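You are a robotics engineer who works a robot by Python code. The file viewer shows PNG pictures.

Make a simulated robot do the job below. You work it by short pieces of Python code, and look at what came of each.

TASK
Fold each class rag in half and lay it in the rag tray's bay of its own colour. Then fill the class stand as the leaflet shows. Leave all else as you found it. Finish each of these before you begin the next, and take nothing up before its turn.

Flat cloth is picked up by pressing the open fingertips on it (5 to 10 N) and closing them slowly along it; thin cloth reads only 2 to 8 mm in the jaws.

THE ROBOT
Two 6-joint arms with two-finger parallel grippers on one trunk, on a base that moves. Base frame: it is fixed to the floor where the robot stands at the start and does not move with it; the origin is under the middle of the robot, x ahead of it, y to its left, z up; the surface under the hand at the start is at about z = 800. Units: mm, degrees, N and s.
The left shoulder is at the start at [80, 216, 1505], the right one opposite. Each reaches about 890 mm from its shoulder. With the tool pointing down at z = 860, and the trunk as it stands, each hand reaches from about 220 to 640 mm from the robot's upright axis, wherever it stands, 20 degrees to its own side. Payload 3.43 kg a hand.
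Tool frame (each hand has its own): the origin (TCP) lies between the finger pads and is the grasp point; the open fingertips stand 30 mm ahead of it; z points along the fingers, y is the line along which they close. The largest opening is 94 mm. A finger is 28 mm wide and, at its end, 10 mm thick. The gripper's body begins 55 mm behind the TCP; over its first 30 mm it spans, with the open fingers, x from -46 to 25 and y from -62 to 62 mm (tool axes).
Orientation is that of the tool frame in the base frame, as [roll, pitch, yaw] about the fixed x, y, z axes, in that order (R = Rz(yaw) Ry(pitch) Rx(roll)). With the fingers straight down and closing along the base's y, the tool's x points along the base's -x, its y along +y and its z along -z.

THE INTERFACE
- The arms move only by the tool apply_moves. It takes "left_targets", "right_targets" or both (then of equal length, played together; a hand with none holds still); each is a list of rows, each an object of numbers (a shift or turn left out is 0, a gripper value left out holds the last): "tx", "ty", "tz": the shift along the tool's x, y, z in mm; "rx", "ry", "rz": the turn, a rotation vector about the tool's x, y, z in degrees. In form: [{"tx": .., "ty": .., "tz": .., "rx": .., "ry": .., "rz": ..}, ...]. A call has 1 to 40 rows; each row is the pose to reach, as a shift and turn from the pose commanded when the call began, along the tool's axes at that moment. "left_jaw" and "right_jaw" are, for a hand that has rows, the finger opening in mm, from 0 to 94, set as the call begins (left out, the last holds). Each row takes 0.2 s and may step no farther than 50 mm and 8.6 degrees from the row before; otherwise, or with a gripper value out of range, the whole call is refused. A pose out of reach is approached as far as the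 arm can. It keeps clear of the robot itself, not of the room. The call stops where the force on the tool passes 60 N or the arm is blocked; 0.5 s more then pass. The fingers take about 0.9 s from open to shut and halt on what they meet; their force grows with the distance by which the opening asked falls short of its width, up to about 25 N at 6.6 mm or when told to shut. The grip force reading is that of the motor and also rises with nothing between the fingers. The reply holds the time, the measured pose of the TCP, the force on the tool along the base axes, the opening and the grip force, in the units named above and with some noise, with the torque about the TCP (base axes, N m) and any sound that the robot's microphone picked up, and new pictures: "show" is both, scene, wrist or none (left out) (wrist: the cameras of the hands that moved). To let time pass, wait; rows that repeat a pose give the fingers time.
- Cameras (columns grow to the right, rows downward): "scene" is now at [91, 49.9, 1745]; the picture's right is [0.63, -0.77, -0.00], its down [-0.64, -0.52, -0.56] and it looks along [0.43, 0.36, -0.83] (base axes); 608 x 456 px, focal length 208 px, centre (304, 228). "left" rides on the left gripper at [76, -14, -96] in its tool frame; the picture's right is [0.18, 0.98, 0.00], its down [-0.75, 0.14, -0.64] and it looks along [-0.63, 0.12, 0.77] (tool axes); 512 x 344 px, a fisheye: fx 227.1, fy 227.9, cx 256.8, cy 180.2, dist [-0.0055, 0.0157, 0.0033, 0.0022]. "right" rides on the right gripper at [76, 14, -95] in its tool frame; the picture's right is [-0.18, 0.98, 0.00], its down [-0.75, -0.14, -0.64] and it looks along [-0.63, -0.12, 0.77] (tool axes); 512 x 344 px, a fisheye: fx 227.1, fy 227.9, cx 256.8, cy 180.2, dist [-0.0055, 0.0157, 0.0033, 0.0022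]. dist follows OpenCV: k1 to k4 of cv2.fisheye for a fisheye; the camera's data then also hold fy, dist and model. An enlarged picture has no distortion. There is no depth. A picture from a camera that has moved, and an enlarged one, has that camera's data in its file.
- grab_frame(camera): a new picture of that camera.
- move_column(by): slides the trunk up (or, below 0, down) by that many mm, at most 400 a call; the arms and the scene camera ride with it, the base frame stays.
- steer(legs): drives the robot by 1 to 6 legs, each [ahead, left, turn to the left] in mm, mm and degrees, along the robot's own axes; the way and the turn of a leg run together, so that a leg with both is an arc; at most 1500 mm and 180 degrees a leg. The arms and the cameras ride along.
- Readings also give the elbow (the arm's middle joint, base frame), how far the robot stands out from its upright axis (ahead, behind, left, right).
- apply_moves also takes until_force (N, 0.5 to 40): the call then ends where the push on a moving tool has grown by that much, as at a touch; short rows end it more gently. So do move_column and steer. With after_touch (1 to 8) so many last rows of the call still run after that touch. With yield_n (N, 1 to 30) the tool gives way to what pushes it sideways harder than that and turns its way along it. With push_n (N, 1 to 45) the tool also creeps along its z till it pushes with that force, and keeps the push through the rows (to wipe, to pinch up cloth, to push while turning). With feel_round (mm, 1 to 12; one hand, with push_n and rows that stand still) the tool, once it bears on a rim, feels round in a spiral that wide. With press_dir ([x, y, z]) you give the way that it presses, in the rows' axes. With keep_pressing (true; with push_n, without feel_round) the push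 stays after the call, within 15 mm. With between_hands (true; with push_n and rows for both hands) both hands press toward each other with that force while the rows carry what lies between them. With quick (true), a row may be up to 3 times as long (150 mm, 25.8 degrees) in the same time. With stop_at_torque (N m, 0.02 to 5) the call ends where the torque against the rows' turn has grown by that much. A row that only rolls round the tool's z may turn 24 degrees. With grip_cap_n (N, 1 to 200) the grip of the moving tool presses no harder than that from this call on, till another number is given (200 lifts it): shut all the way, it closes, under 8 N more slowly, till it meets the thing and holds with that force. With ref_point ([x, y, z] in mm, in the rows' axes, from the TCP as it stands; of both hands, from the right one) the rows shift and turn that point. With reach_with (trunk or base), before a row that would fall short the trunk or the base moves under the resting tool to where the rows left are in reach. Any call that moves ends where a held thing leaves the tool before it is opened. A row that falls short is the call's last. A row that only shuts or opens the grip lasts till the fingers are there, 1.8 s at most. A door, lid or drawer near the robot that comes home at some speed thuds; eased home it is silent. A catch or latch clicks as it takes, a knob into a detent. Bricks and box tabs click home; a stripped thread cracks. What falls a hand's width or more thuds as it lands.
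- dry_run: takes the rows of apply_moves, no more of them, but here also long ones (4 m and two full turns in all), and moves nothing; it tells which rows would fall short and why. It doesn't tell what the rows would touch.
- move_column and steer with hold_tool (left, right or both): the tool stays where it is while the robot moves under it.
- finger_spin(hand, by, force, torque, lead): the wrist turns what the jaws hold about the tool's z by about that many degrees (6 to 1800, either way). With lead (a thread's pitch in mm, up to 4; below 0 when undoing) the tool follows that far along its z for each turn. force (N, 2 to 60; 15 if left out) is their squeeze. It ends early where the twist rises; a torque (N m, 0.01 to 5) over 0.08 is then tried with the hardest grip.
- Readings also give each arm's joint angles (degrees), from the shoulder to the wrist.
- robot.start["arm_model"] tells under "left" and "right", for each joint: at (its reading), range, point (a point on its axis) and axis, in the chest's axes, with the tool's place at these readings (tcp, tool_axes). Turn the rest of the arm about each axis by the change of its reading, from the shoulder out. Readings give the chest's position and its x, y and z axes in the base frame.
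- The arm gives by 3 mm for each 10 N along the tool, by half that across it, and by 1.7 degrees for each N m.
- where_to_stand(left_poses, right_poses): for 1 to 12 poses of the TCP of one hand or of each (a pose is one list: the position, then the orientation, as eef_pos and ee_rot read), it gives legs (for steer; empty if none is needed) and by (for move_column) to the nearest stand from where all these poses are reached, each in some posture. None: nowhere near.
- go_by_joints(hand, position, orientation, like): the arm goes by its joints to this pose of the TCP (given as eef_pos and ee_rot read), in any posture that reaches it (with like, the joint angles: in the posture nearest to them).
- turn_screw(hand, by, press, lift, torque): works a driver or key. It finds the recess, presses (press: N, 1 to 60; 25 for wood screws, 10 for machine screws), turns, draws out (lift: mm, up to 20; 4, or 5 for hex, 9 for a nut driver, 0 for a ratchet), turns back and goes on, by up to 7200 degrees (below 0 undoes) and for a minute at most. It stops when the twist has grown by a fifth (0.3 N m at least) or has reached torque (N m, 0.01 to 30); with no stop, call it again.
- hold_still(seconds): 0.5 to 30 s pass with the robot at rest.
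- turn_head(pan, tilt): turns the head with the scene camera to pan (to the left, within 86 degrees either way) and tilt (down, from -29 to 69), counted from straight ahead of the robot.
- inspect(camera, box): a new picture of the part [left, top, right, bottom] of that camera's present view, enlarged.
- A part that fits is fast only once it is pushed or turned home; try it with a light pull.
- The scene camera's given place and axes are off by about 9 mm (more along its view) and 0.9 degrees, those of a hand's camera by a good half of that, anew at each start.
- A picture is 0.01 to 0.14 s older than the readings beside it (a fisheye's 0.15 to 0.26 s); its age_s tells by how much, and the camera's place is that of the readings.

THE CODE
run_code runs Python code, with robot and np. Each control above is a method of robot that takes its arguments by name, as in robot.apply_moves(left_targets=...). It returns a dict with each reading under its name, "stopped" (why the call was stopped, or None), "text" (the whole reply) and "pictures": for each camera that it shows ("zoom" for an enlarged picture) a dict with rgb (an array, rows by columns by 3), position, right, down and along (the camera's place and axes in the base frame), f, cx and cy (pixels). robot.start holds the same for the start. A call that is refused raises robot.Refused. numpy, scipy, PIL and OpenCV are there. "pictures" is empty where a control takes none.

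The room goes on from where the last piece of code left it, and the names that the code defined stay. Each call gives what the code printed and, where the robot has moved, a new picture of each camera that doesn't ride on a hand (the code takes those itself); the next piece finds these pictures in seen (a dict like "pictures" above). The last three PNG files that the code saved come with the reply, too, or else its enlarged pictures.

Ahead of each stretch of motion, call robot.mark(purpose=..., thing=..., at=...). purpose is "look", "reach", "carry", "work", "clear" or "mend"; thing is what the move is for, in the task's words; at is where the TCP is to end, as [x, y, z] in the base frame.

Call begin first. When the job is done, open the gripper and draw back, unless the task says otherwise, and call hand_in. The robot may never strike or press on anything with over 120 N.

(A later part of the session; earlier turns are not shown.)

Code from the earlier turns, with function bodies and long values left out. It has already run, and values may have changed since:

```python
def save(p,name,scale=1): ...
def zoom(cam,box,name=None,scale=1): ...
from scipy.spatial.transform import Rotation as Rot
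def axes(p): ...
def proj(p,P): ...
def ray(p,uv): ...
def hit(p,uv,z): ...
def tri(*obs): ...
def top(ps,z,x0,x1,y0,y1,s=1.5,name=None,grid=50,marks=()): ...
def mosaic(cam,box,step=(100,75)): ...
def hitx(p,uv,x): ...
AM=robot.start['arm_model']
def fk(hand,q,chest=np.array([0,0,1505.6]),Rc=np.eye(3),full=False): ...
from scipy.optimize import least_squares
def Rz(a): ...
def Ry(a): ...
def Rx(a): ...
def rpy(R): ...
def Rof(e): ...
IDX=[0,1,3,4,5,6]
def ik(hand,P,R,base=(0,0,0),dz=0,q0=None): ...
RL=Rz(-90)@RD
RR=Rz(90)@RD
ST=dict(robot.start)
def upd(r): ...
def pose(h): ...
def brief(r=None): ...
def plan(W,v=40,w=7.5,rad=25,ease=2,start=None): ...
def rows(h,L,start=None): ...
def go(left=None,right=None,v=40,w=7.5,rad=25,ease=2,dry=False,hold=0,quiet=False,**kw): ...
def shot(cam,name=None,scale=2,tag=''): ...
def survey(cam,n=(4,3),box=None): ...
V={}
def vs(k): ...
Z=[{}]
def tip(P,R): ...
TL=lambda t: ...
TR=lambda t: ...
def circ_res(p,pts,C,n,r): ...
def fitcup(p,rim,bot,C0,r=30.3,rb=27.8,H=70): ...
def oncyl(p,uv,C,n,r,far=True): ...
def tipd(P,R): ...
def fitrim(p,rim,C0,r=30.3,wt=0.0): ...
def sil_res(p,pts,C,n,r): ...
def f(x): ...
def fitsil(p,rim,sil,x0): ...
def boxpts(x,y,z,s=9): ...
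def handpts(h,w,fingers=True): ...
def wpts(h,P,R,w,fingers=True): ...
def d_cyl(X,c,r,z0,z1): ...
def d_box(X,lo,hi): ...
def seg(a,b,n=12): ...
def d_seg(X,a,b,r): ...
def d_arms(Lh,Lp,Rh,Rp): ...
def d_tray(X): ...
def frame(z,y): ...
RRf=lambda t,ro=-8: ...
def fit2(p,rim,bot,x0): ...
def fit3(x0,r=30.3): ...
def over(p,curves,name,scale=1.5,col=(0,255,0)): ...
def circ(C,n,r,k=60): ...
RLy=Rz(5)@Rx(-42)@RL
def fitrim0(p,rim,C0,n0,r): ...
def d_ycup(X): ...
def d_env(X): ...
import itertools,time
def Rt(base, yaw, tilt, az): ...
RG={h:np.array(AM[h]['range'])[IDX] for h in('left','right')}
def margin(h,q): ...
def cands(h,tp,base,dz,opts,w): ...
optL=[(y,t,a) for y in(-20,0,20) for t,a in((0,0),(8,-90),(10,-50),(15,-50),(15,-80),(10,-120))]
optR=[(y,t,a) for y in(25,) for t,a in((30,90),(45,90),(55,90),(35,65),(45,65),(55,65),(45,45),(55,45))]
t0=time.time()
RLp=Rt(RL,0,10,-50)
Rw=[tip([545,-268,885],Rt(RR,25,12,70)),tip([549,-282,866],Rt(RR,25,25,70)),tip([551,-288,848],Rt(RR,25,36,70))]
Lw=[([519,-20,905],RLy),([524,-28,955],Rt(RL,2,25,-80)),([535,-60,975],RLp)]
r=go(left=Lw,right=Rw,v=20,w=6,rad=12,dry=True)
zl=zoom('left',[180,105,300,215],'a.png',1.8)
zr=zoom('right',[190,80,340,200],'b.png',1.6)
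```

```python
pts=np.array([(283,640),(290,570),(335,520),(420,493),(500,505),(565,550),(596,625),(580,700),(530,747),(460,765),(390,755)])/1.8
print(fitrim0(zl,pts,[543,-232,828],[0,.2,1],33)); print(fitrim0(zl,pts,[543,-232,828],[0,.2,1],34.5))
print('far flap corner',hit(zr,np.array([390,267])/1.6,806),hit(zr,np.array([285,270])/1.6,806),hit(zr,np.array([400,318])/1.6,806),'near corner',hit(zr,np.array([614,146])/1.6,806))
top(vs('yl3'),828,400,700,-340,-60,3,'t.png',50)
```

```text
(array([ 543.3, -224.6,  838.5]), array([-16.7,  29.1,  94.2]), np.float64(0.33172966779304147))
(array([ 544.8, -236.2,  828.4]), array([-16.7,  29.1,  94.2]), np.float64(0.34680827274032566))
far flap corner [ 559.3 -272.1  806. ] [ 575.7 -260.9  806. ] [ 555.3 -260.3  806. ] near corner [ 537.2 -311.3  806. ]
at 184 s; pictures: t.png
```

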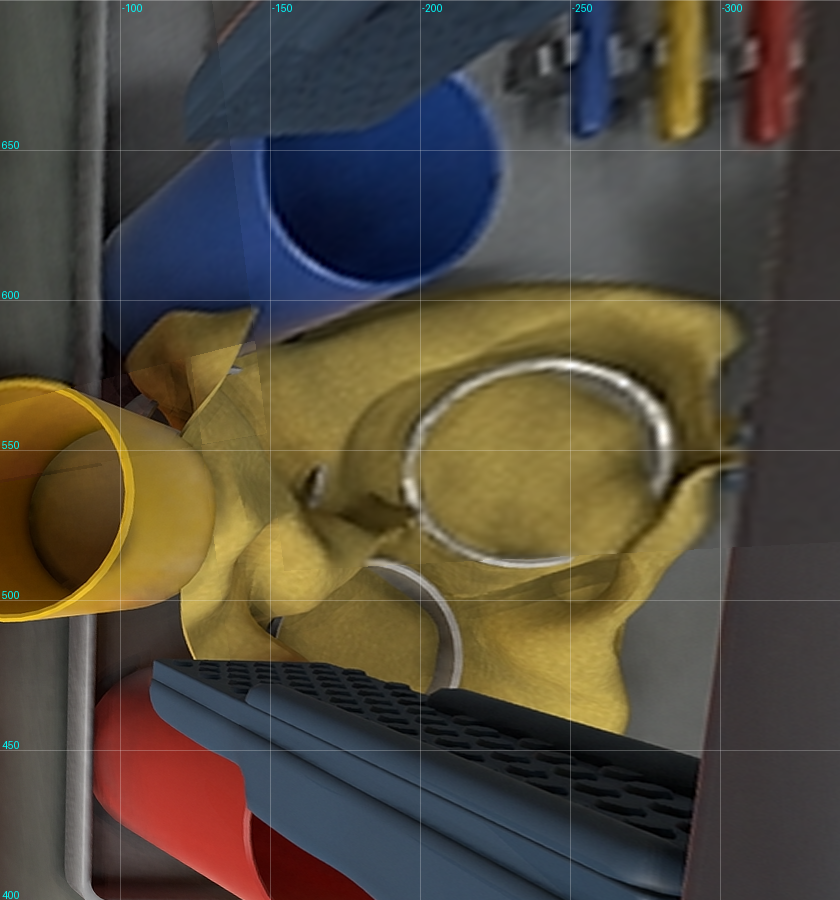

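```python
robot.mark(purpose="reach",thing="yellow rag",at=[535,-210,935])
r=upd(robot.steer(legs=[[0,-150,0]],hold_tool='right')); brief(r); print(r['robot x, y, heading'])
r=upd(robot.move_column(by=-40,hold_tool='right')); brief(r)
V['yl4']=survey('left',(4,3)); shot('left','l.png',2); shot('right','r.png',2)
```

```text
t 187.6 stopped: None chest [   1.2 -150.1 1488.1]
  left [ 534.2 -205.9  977. ] [173.8   8.   89.5] F [ 0.  -0.5 -0.6] w 83.8 g 0.1 q [-30.  23.  75.   4. -89. -60.]
  right [ 545.7 -301.3  873.3] [-152.8   24.9  -58.7] F [ 0.2 -0.2 -0.3] w 2.5 g 24.8 q [   7.   14.   62.   37.  -72. -132.]
[2.0, -144.2, 0.1]
t 189.0 stopped: None chest [   0.2 -148.5 1448.8]
  left [ 533.  -205.9  936.5] [173.8   8.   89.5] F [-1.3  0.2  0.2] w 83.8 g 0.0 q [-30.  23.  75.   4. -89. -60.]
  right [ 545.6 -302.7  874. ] [-152.8   24.9  -58.7] F [ 0. -1. -1.] w 2.5 g 25.2 q [   7.   13.   72.   36.  -79. -127.]
at 189 s; pictures: scene, l.png, r.png
```

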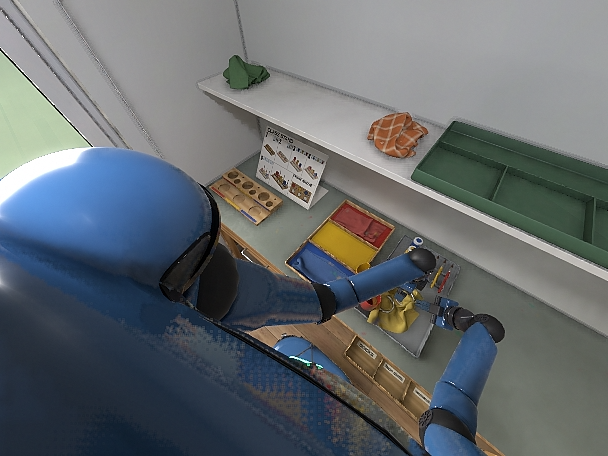

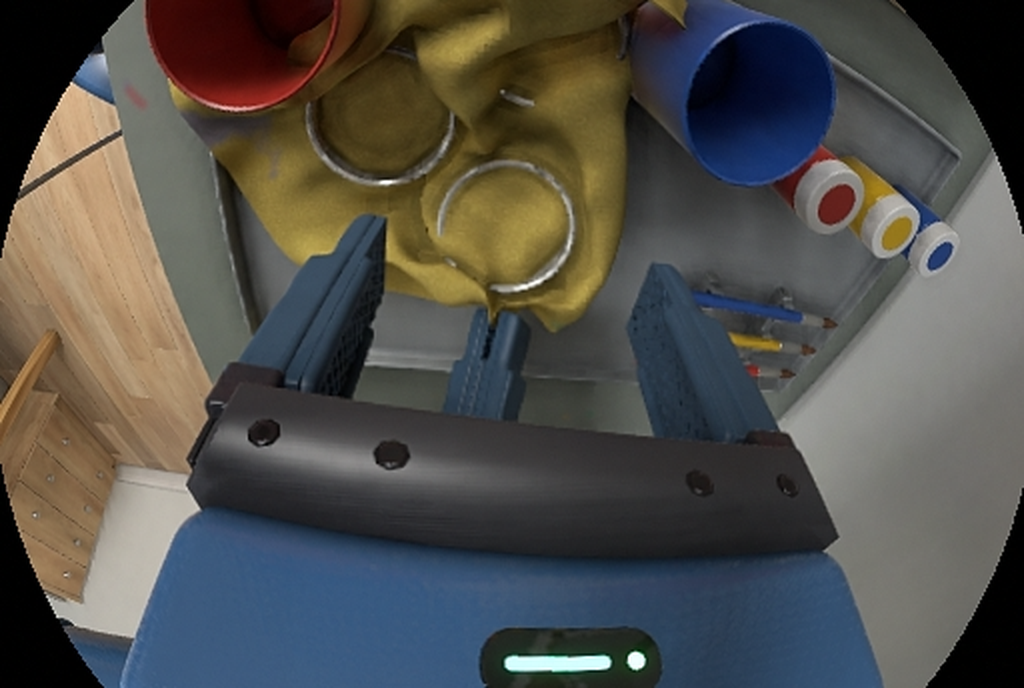

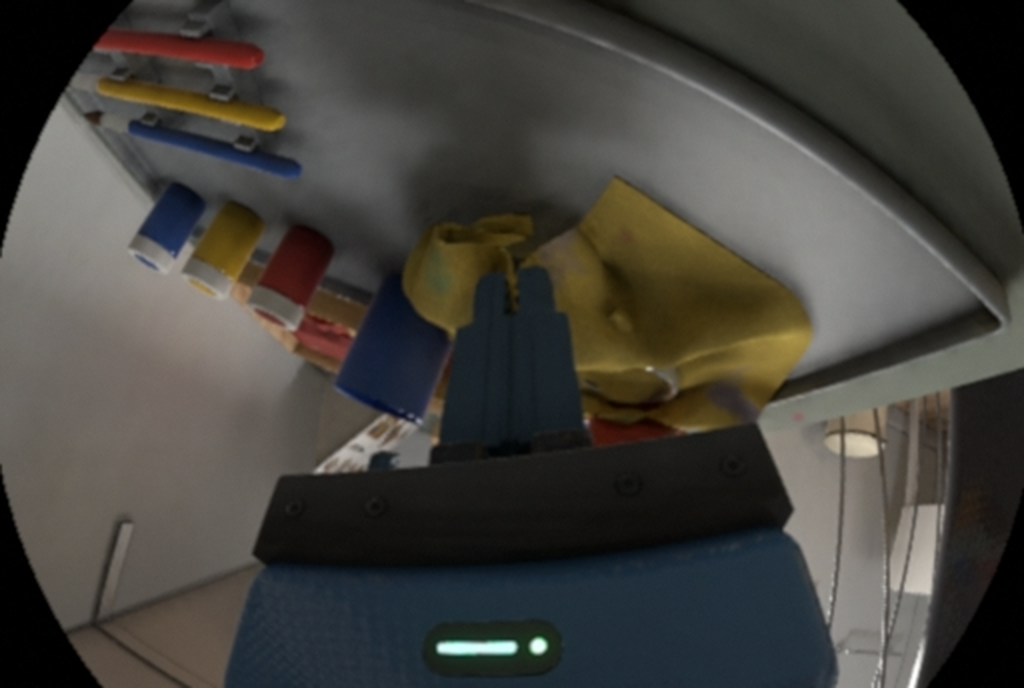

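```python
zl2=zoom('left',[140,5,330,175],'a.png',1.8); zb2=zoom('left',[320,0,430,100],'b.png',1.2); zc2=zoom('left',[65,0,185,70],'c.png',1.2)
```

```text
at 189 s; pictures: a.png, b.png, c.png
```

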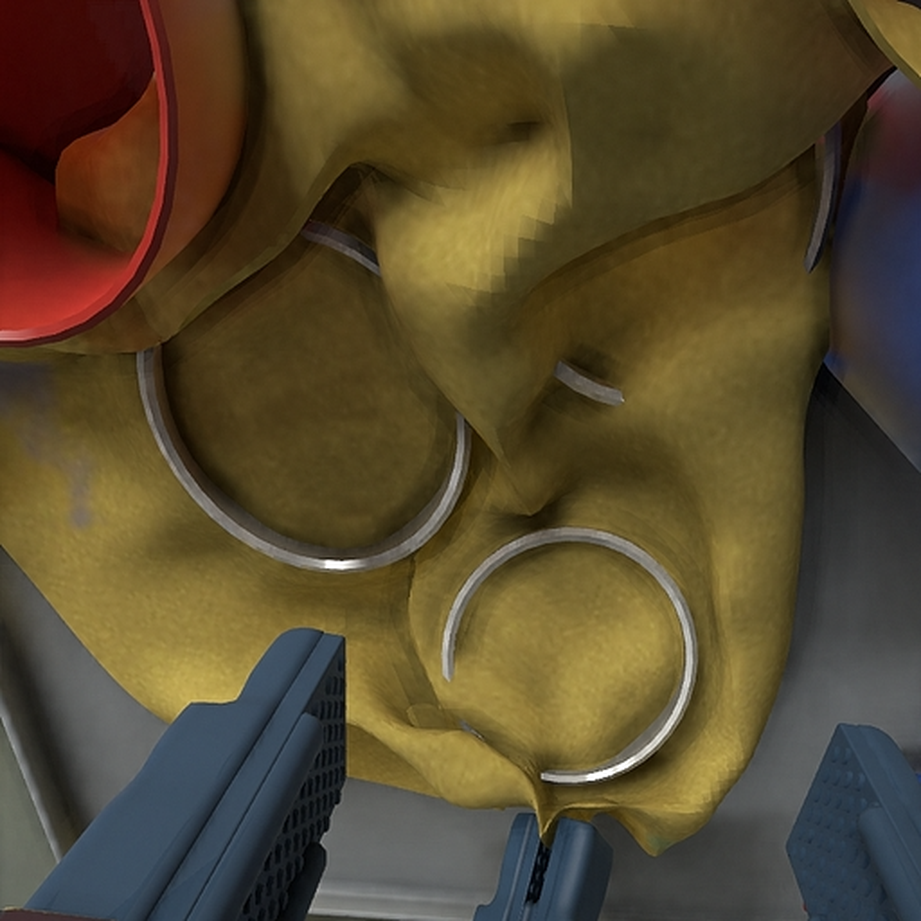

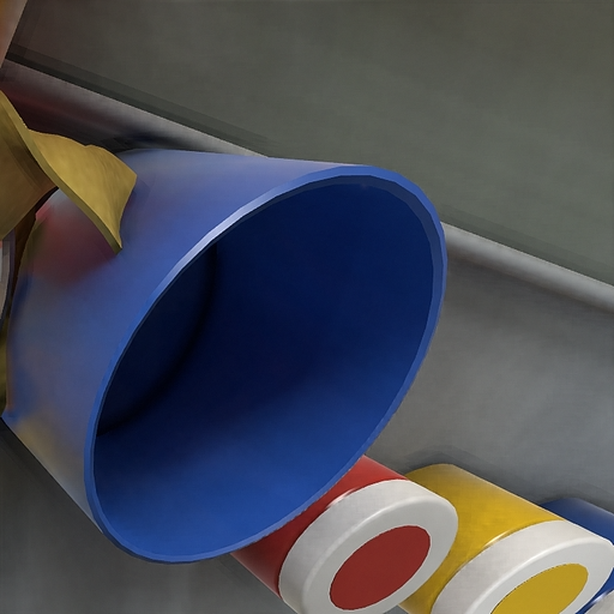

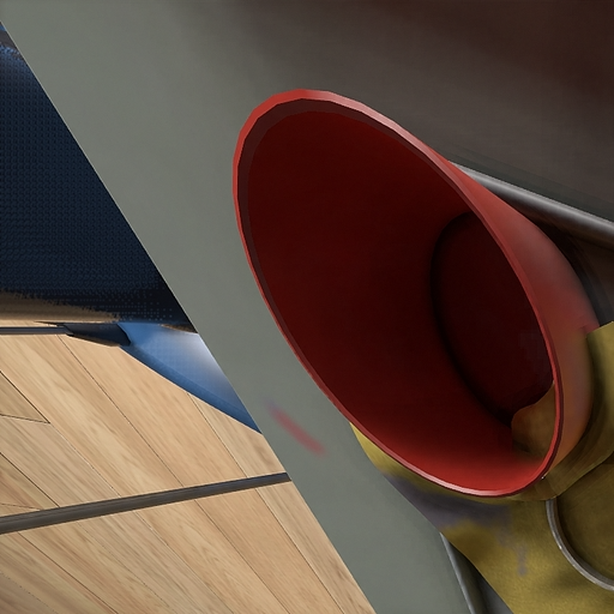

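```python
def fitN(obs,C0,n0,r0,fixn=False,fixr=False):
    def f(x):
        n=np.array(n0,float) if fixn else np.array([x[3],x[4],1.]);n=n/np.linalg.norm(n)
        return np.r_[np.concatenate([circ_res(p,u,x[:3],n,r0 if fixr else x[5]) for p,u in obs]),1e-4*(x[3:5]),1e-4*(x[5]-r0)]
    s=least_squares(f,np.r_[C0,n0[0]/n0[2],n0[1]/n0[2],r0]); n=np.array(n0,float) if fixn else np.r_[s.x[3:5],1];n/=np.linalg.norm(n); return s.x[:3].round(1),(n*100).round(),round(s.x[5],1),np.abs(s.fun).max().round(2)
p3=np.array([(442,670),(450,605),(495,550),(565,527),(640,548),(685,600),(698,665),(680,730),(635,772),(570,785)])/1.8
print('D3',fitN([(zl,pts),(zl2,p3)],[543,-232,828],[-.17,.29,.94],34))
p2=np.array([(138,370),(160,450),(220,525),(290,565),(345,571),(410,553),(455,500),(470,435)])/1.8
p2a=np.array([(90,533),(170,542),(240,525),(290,485),(309,445)])/1.8
print('D2',fitN([(zl,p2a),(zl2,p2)],[485,-182,825],[0,0,1],34))
pb=np.array([(360,165),(420,190),(445,250),(425,350),(360,455),(260,540),(180,562),(110,540),(84,470),(110,360),(180,260),(270,190)])/1.2
pba=np.array([(920,366),(840,395),(775,450),(750,520),(775,590),(840,625),(905,633)])/1.8
print('blue',fitN([(zl,pba),(zb2,pb)],[614,-137,882],[0,0,1],30.3))
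pr=np.array([(305,90),(250,112),(233,190),(265,305),(340,415),(430,482),(500,496),(550,470),(562,400),(535,295),(465,180),(380,115)])/1.2
print('red',fitN([(zc2,pr)],[444,-127,882],[0,0,1],30.3,fixr=True))
print(tri((zl,np.array([412,820])/1.8),(zl2,np.array([543,836])/1.8)), pose('right')[0]+30*pose('right')[1][:,2])
```

```text
D3 (array([ 544.1, -231.1,  832.8]), array([-17.,  28.,  94.]), np.float64(34.0), np.float64(0.66))
D2 (array([ 479.5, -185. ,  823.5]), array([ -3.,  -1., 100.]), np.float64(34.2), np.float64(0.39))
blue (array([ 610.2, -133.6,  884.6]), array([  1.,  -2., 100.]), np.float64(30.8), np.float64(0.86))
red (array([ 446.8, -129.8,  889.2]), array([  2.,   2., 100.]), np.float64(30.3), np.float64(0.61))
(array([ 543.4, -279. ,  847.5]), [0.1249257008902501, 0.12492570089010788]) [ 551.5 -286.   849.8]
at 189 s; pictures: none, as the robot has not moved
```

```python
BASE=lambda:(ST['chest position'][0],ST['chest position'][1],ST['robot x, y, heading'][2])
DZf=lambda:ST['chest position'][2]-1505.6
CB=np.array([611,-134]);CRd=np.array([445,-130])
def check(left=None,right=None,wl=0,wr=3,env=None,**kw):
    env=env or d_env
    W={h:x for h,x in(('left',left),('right',right)) if x is not None}
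    pl=plan(W,**kw); n=len(list(pl.values())[0]); q={h:np.array(ST[h+'_joint angles']) for h in('left','right')}; o=[]
    for i in range(n):
        D={}
        for h,w in(('left',wl),('right',wr)):
            P,R=pl[h][i] if h in pl else pose(h)
            q[h],e,pts_=ik(h,P,R,base=BASE(),dz=DZf(),q0=q[h]); D[h]=(wpts(h,P,R,w),pts_,e)
        o.append((env(D['left'][0]),env(D['right'][0]),d_arms(D['left'][0],D['left'][1],D['right'][0],D['right'][1]),-D['left'][2],-D['right'][2]))
    o=np.array(o); print('rows',n,'min envL,envR,arms,-ikL,-ikR',o.min(0).round(),'at',o.argmin(0)); return o
RRt=Rt(RR,25,50,80)
Lw=[tip([544,-231,860],RLp),tip([546,-235,830],RLp)]
Rw=[tip([551,-287,850],Rt(RR,25,46,77)),tip([551,-287,850],RRt)]
o=check(Lw,Rw,v=16,rad=10)
if o[:,:3].min()>8:
    robot.mark(purpose="mend",thing="yellow rag",at=list(tip([548,-238,807],RLp)[0]))
    go(left=Lw,right=Rw,v=16,rad=10,left_jaw=0)
    brief(upd(robot.apply_moves(left_targets=Z*8,push_n=14)))
    shot('left','l.png',2); shot('right','r.png',2); zoom('scene',[355,270,450,365],'s.png',1.6)
```

```text
rows 8 min envL,envR,arms,-ikL,-ikR [46. 85. 30. -0. -0.] at [7 7 6 5 4]
t 191.0 stopped: None chest [  -0.2 -148.4 1448.9]
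  left [ 542.7 -230.9  859.2] [173.8   7.7  89.6] F [-0.7  0.8  2.6] w 29.9 g 0.4 q [-32.  29.  51.   3. -71. -59.]
  right [ 547.3 -309.4  867.3] [-145.6   38.9  -52.7] F [ 1.1  0.2 -0.9] w 2.5 g 25.0 q [  13.   19.   56.   51.  -82. -138.]
  > left joints allow a turn about the tool's z of: [110.0, -230.0]
  > right joints allow a turn about the tool's z of: [310.0, -30.0]
t 192.7 stopped: None chest [  -2.7 -149.9 1447.8]
  left [ 541.5 -233.6  856.6] [173.9   7.7  89.3] F [-5.1 -0.5 11.8] w 0.0 g 20.1 q [-32.  30.  49.   4. -70. -60.]
  right [ 545.2 -307.9  867.8] [-145.3   38.8  -52.6] F [ 1.5  0.7 -0.1] w 2.5 g 25.1 q [  13.   19.   56.   51.  -82. -138.]
  > left joints allow a turn about the tool's z of: [110.0, -230.0]
at 193 s; pictures: scene, l.png, r.png, s.png
```

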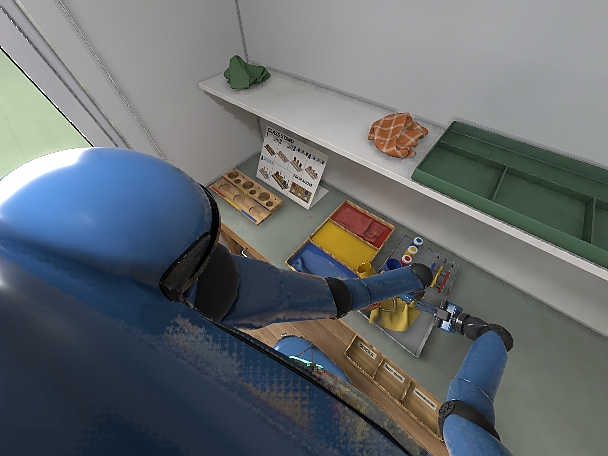

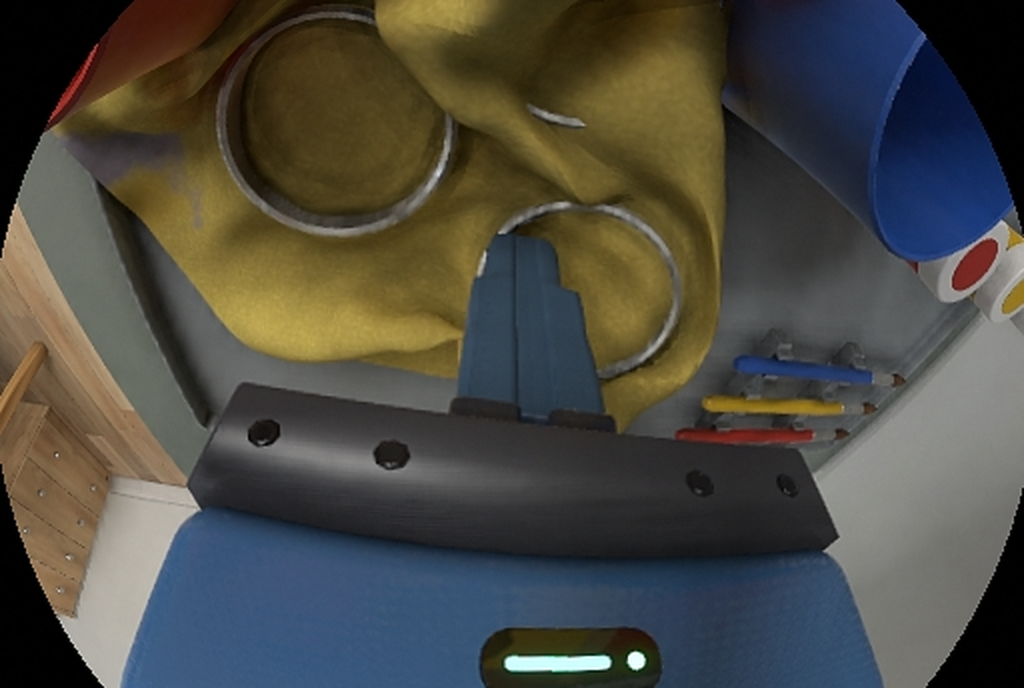

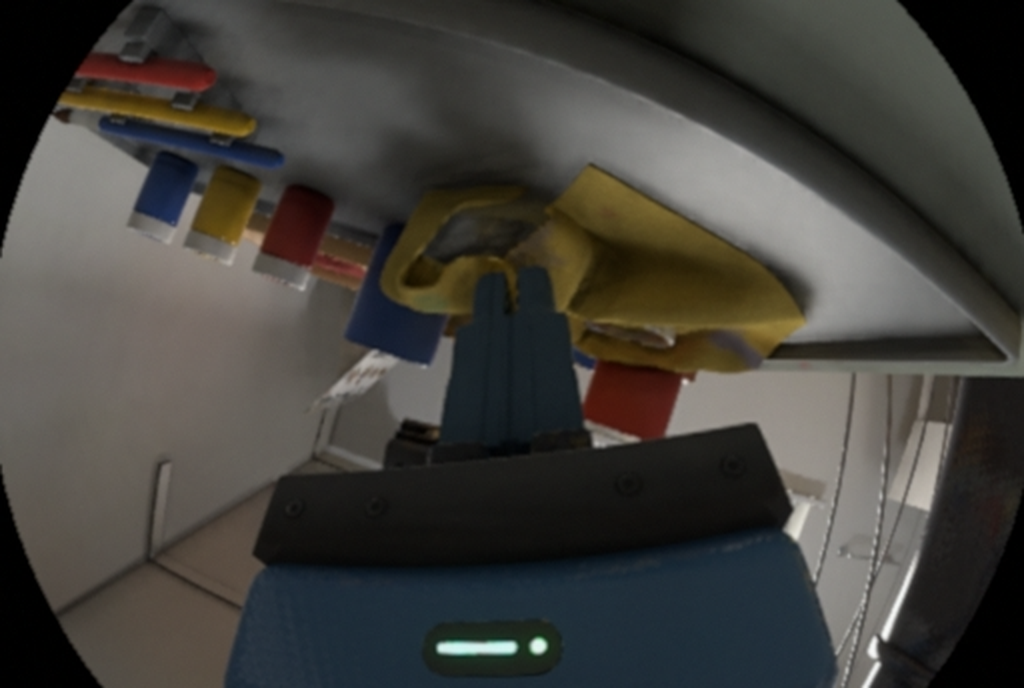

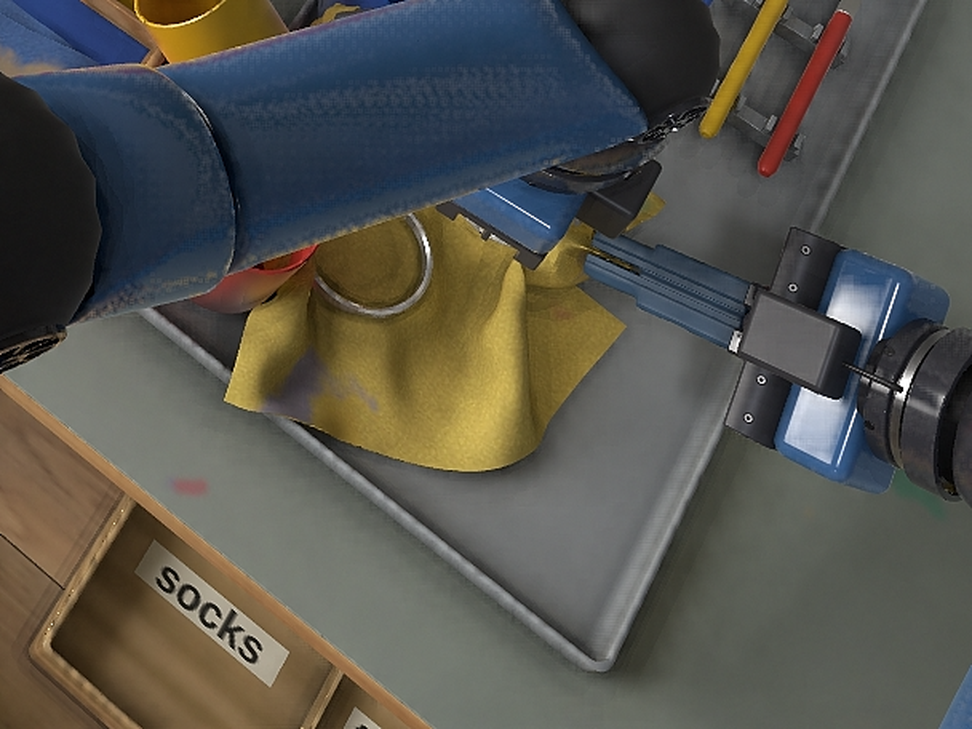

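```python
zl3=zoom('left',[220,80,370,220],'a.png',1.6); zr3=zoom('right',[185,75,325,175],'b.png',1.6)
```

```text
at 193 s; pictures: a.png, b.png
```

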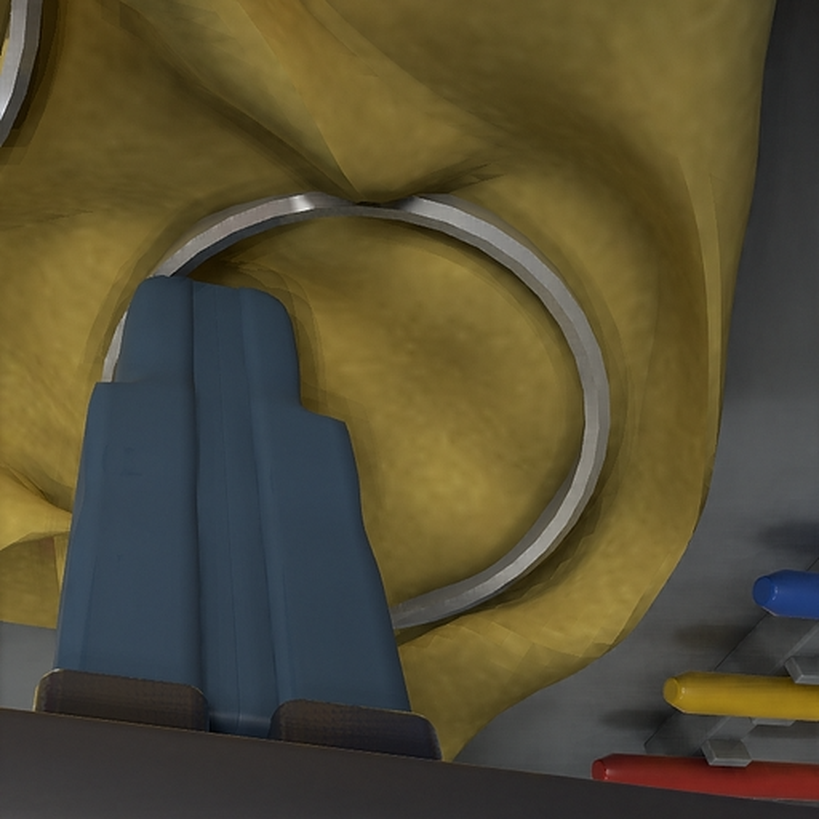

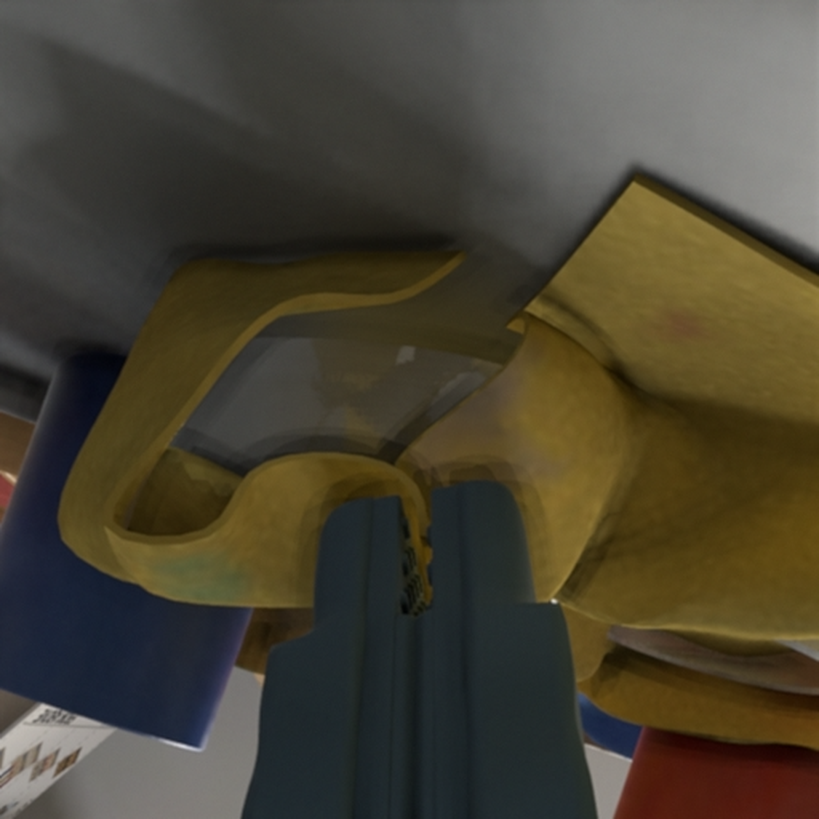

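```python
p3=np.array([(103,378),(150,272),(220,215),(300,194),(440,198),(520,238),(590,325),(610,410),(595,495),(545,565),(470,610),(400,630)])/1.6
f=fitN([(zl3,p3)],[560,-238,824],[0,0,1],34,fixr=True); print(f)
C=f[0]
RLp=pose('left')[1]; T=pose('left')[0]+30*RLp[:,2]; print('tip',T)
Lw=[tip([T[0]+4,T[1],T[2]+6],RLp),tip([C[0]-2,C[1]-3,T[2]+5],RLp),tip([C[0],C[1]-4,815],RLp)]
o=check(Lw,None,v=10,rad=4)
if o[:,:3].min()>8 and f[1][2]>97:
    robot.mark(purpose="mend",thing="yellow rag",at=list(Lw[-1][0]))
    go(left=Lw,v=10,rad=4,quiet=True)
    brief(upd(robot.apply_moves(left_targets=Z*7,push_n=22,keep_pressing=True)))
    shot('left','l.png',2); shot('right','r.png',2)
```

```text
(array([ 565.9, -233.5,  831.5]), array([-30.,  12.,  94.]), np.float64(34.0), np.float64(0.48))
tip [ 544.6 -237.6  827. ]
rows 6 min envL,envR,arms,-ikL,-ikR [33. 86. 26. -0. -0.] at [5 0 0 0 0]
at 193 s; pictures: none, as the robot has not moved
```

```python
for u in [(463,252),(300,260),(185,263),(390,295),(280,310),(520,315),(637,177)]:
    print(u,hit(zr3,np.array(u)/1.6,806).round(),hit(zr3,np.array(u)/1.6,815).round())
n=f[1]/100
over(zr3,[circ(C,n,34),circ(C-20*n,n,33),circ([571,-236,803.5],[0,0,1],33)],'b.png',1.6)
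print(upd(robot.hold_still(seconds=0.5))['right_mean force'])
```

```text
(463, 252) [ 556. -277.  806.] [ 556. -297.  815.]
(300, 260) [ 579. -254.  806.] [ 576. -278.  815.]
(185, 263) [ 599. -236.  806.] [ 593. -261.  815.]
(390, 295) [ 565. -254.  806.] [ 564. -277.  815.]
(280, 310) [ 583. -230.  806.] [ 579. -257.  815.]
(520, 315) [ 546. -264.  806.] [ 547. -286.  815.]
(637, 177) [ 541. -309.  806.] [ 543. -325.  815.]
[1.82, 0.23, -0.51]
at 193 s; pictures: scene, b.png
```

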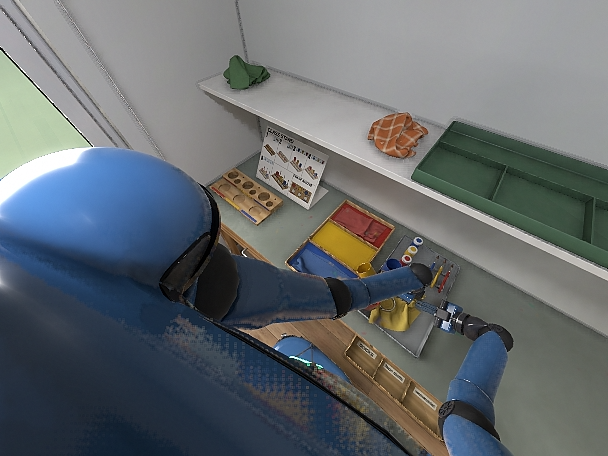

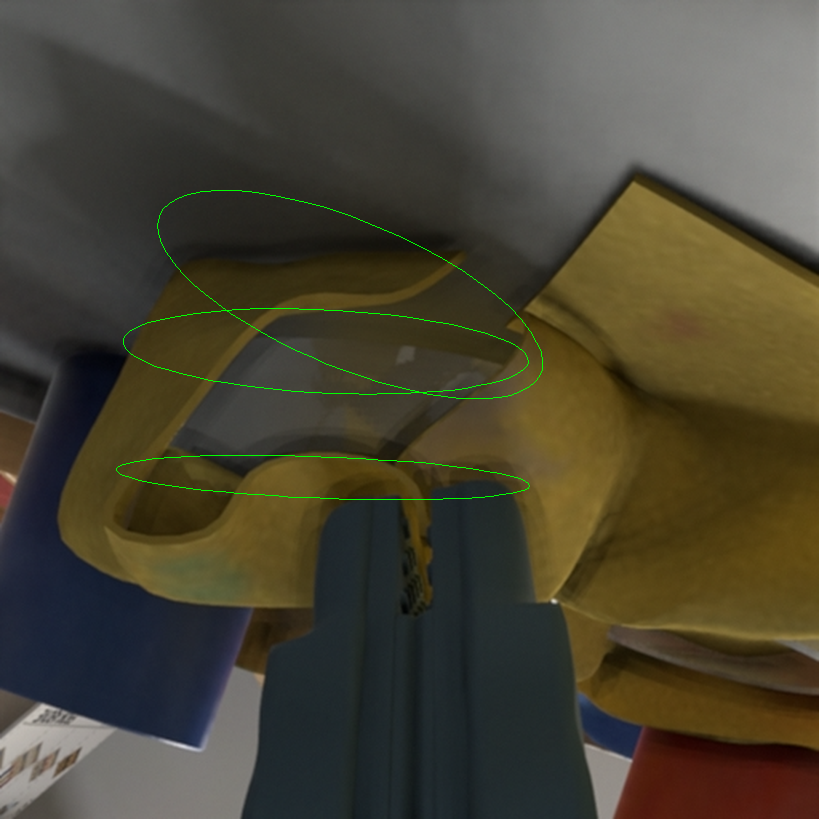

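```python
Lw=[tip([T[0]+4,T[1],T[2]+6],RLp),tip([565,-236,T[2]+5],RLp),tip([568,-237,820],RLp)]
robot.mark(purpose="mend",thing="yellow rag",at=list(tip([569,-238,808],RLp)[0]))
go(left=Lw,v=10,rad=4,quiet=True)
brief(upd(robot.apply_moves(left_targets=Z*7,push_n=22,keep_pressing=True)))
zl3=zoom('left',[180,80,340,220],'a.png',1.6); zr3=zoom('right',[185,75,325,175],'b.png',1.6); shot('left','l.png',2)
```

```text
t 196.4 stopped: None chest [  -3.8 -147.5 1448.1]
  left [ 566.9 -232.9  851.2] [173.5   7.7  89.5] F [-7.1  1.7 22.6] w 0.0 g 19.9 q [-30.  37.  36.   4. -64. -61.]
  right [ 545.7 -307.8  868.4] [-145.3   38.8  -52.6] F [ 2.3  0.2 -0.6] w 2.5 g 24.8 q [  13.   19.   56.   51.  -82. -138.]
  > left joints allow a turn about the tool's z of: [110.0, -230.0]
at 197 s; pictures: scene, a.png, b.png, l.png
```

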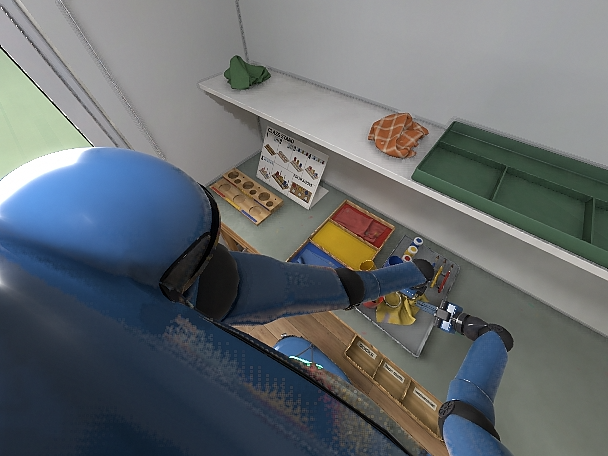

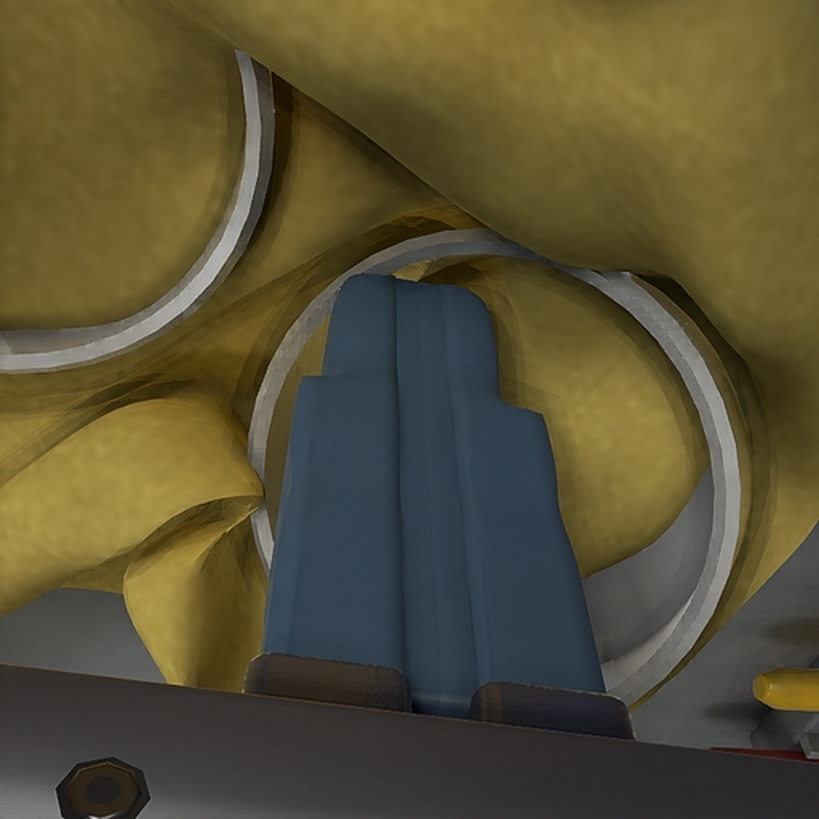

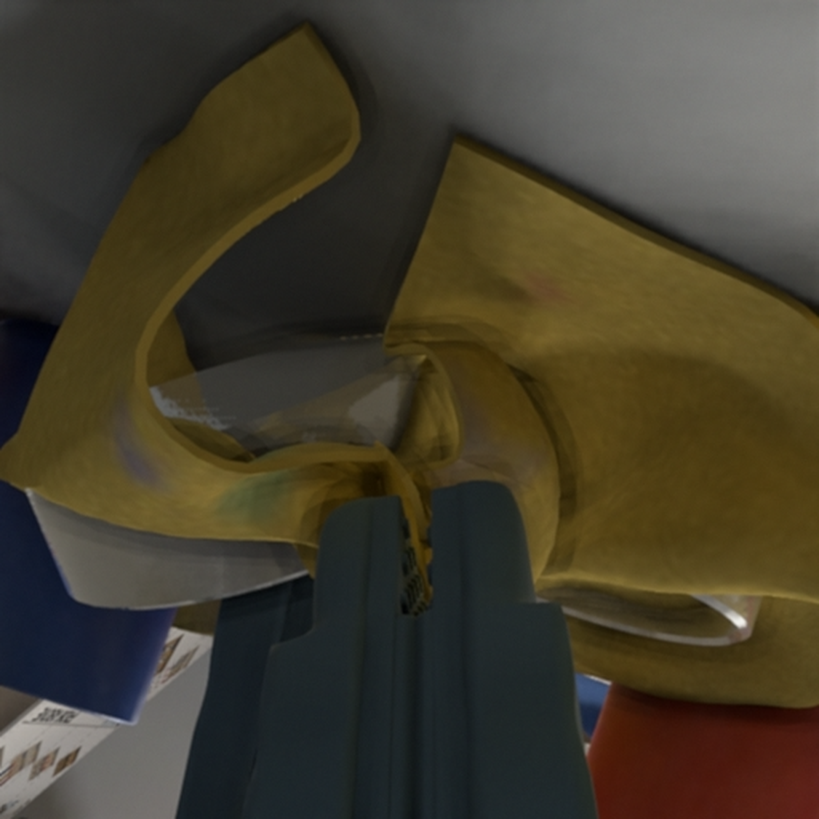

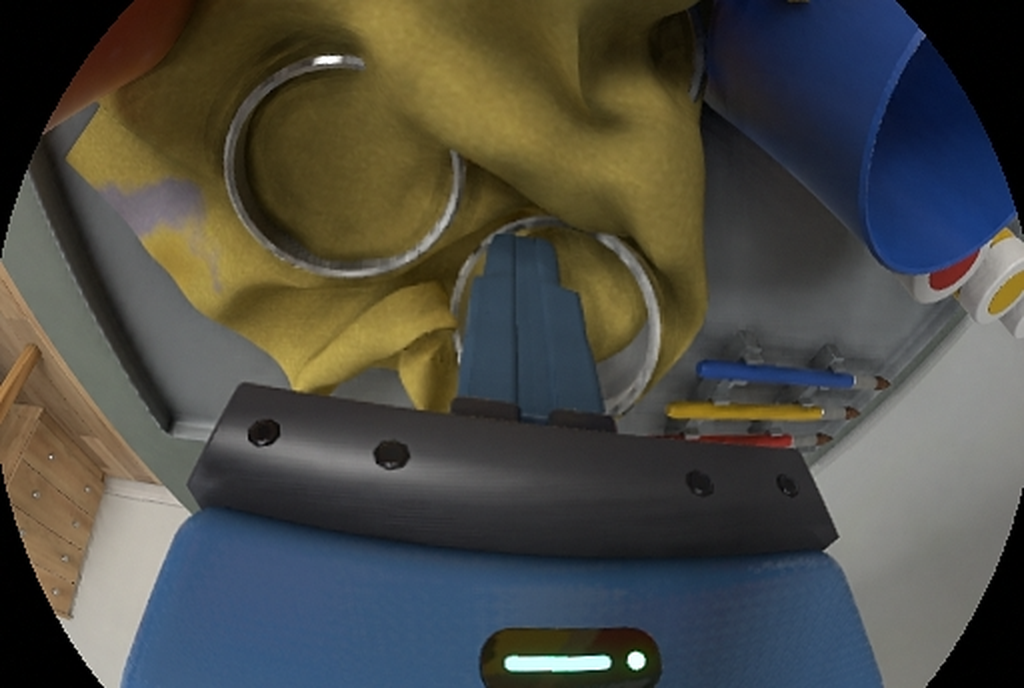

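```python
p3=np.array([(248,450),(262,370),(340,280),(420,238),(480,228),(635,273),(700,345),(735,440),(738,540),(715,620),(660,690)])/1.6
f=fitN([(zl3,p3)],[575,-238,835],[-.3,.4,.9],34,fixr=True); print(f)
P,R=pose('left'); print('left tip',P+30*R[:,2]); P,R=pose('right'); print('right tip',P+30*R[:,2])
n=f[1]/100;C=f[0]
over(zr3,[circ(C,n,34),circ(C-20*n,n,33),wpts('left',*pose('left'),0)[-1]],'b.png',1.6)
zoom('scene',[340,255,450,350],'s.png',1.8)
V['yl5']=survey('left',(4,3)); top(vs('yl5'),823,380,700,-340,-80,3,'t.png',50)
```

```text
(array([ 577.2, -233.7,  840.2]), array([-55.,  47.,  69.]), np.float64(34.0), np.float64(0.75))
left tip [ 570.3 -236.9  821.7]
right tip [ 549.9 -285.1  849.2]
at 197 s; pictures: b.png, s.png, t.png
```

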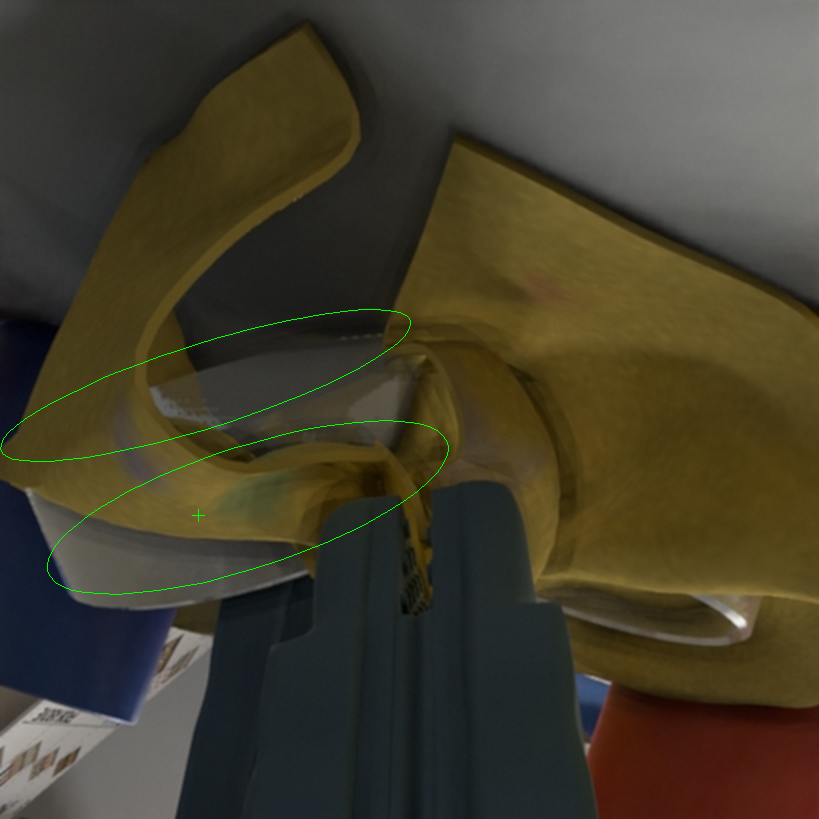

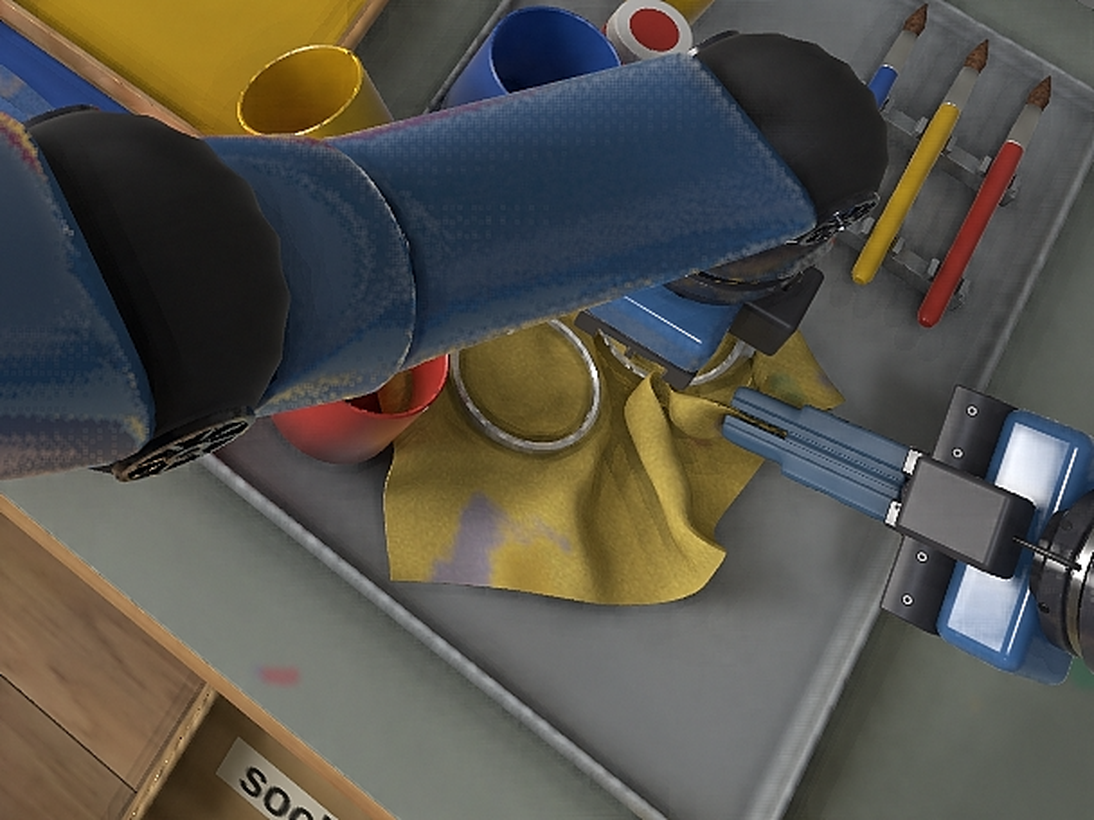

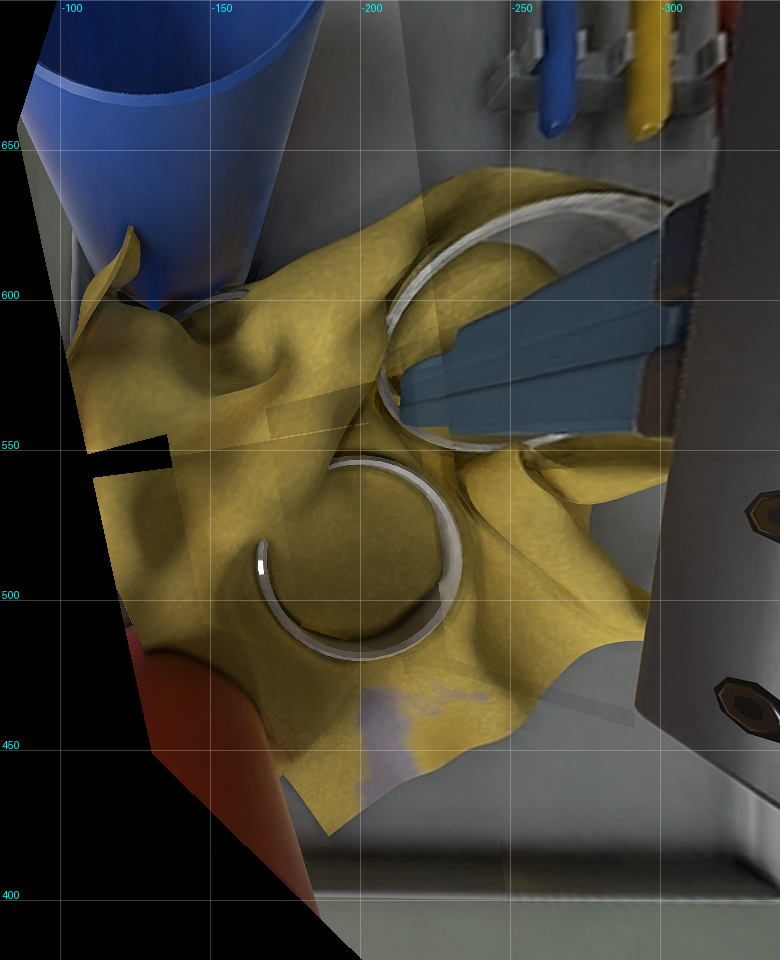

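```python
P,R=pose('left')
robot.mark(purpose="mend",thing="yellow rag",at=list(P-55*R[:,2]))
go(left=[(P-55*R[:,2],R)],v=14)
zl3=zoom('left',[150,40,380,210],'a.png',1.8); zr3=zoom('right',[170,70,340,190],'b.png',1.6); zoom('scene',[340,255,450,350],'s.png',1.6)
```

```text
t 198.2 stopped: None chest [  -0.9 -149.2 1447.3]
  left [ 562.7 -224.6  895.3] [173.8   7.6  89.4] F [ 0.2 -0.3 -0.3] w 0.0 g 19.4 q [-30.  30.  57.   4. -78. -61.]
  right [ 546.2 -308.6  867.3] [-145.5   38.8  -52.6] F [-0.6  0.2 -0.8] w 2.5 g 25.3 q [  13.   19.   56.   51.  -82. -138.]
  > left joints allow a turn about the tool's z of: [110.0, -230.0]
at 198 s; pictures: scene, a.png, b.png, s.png
```

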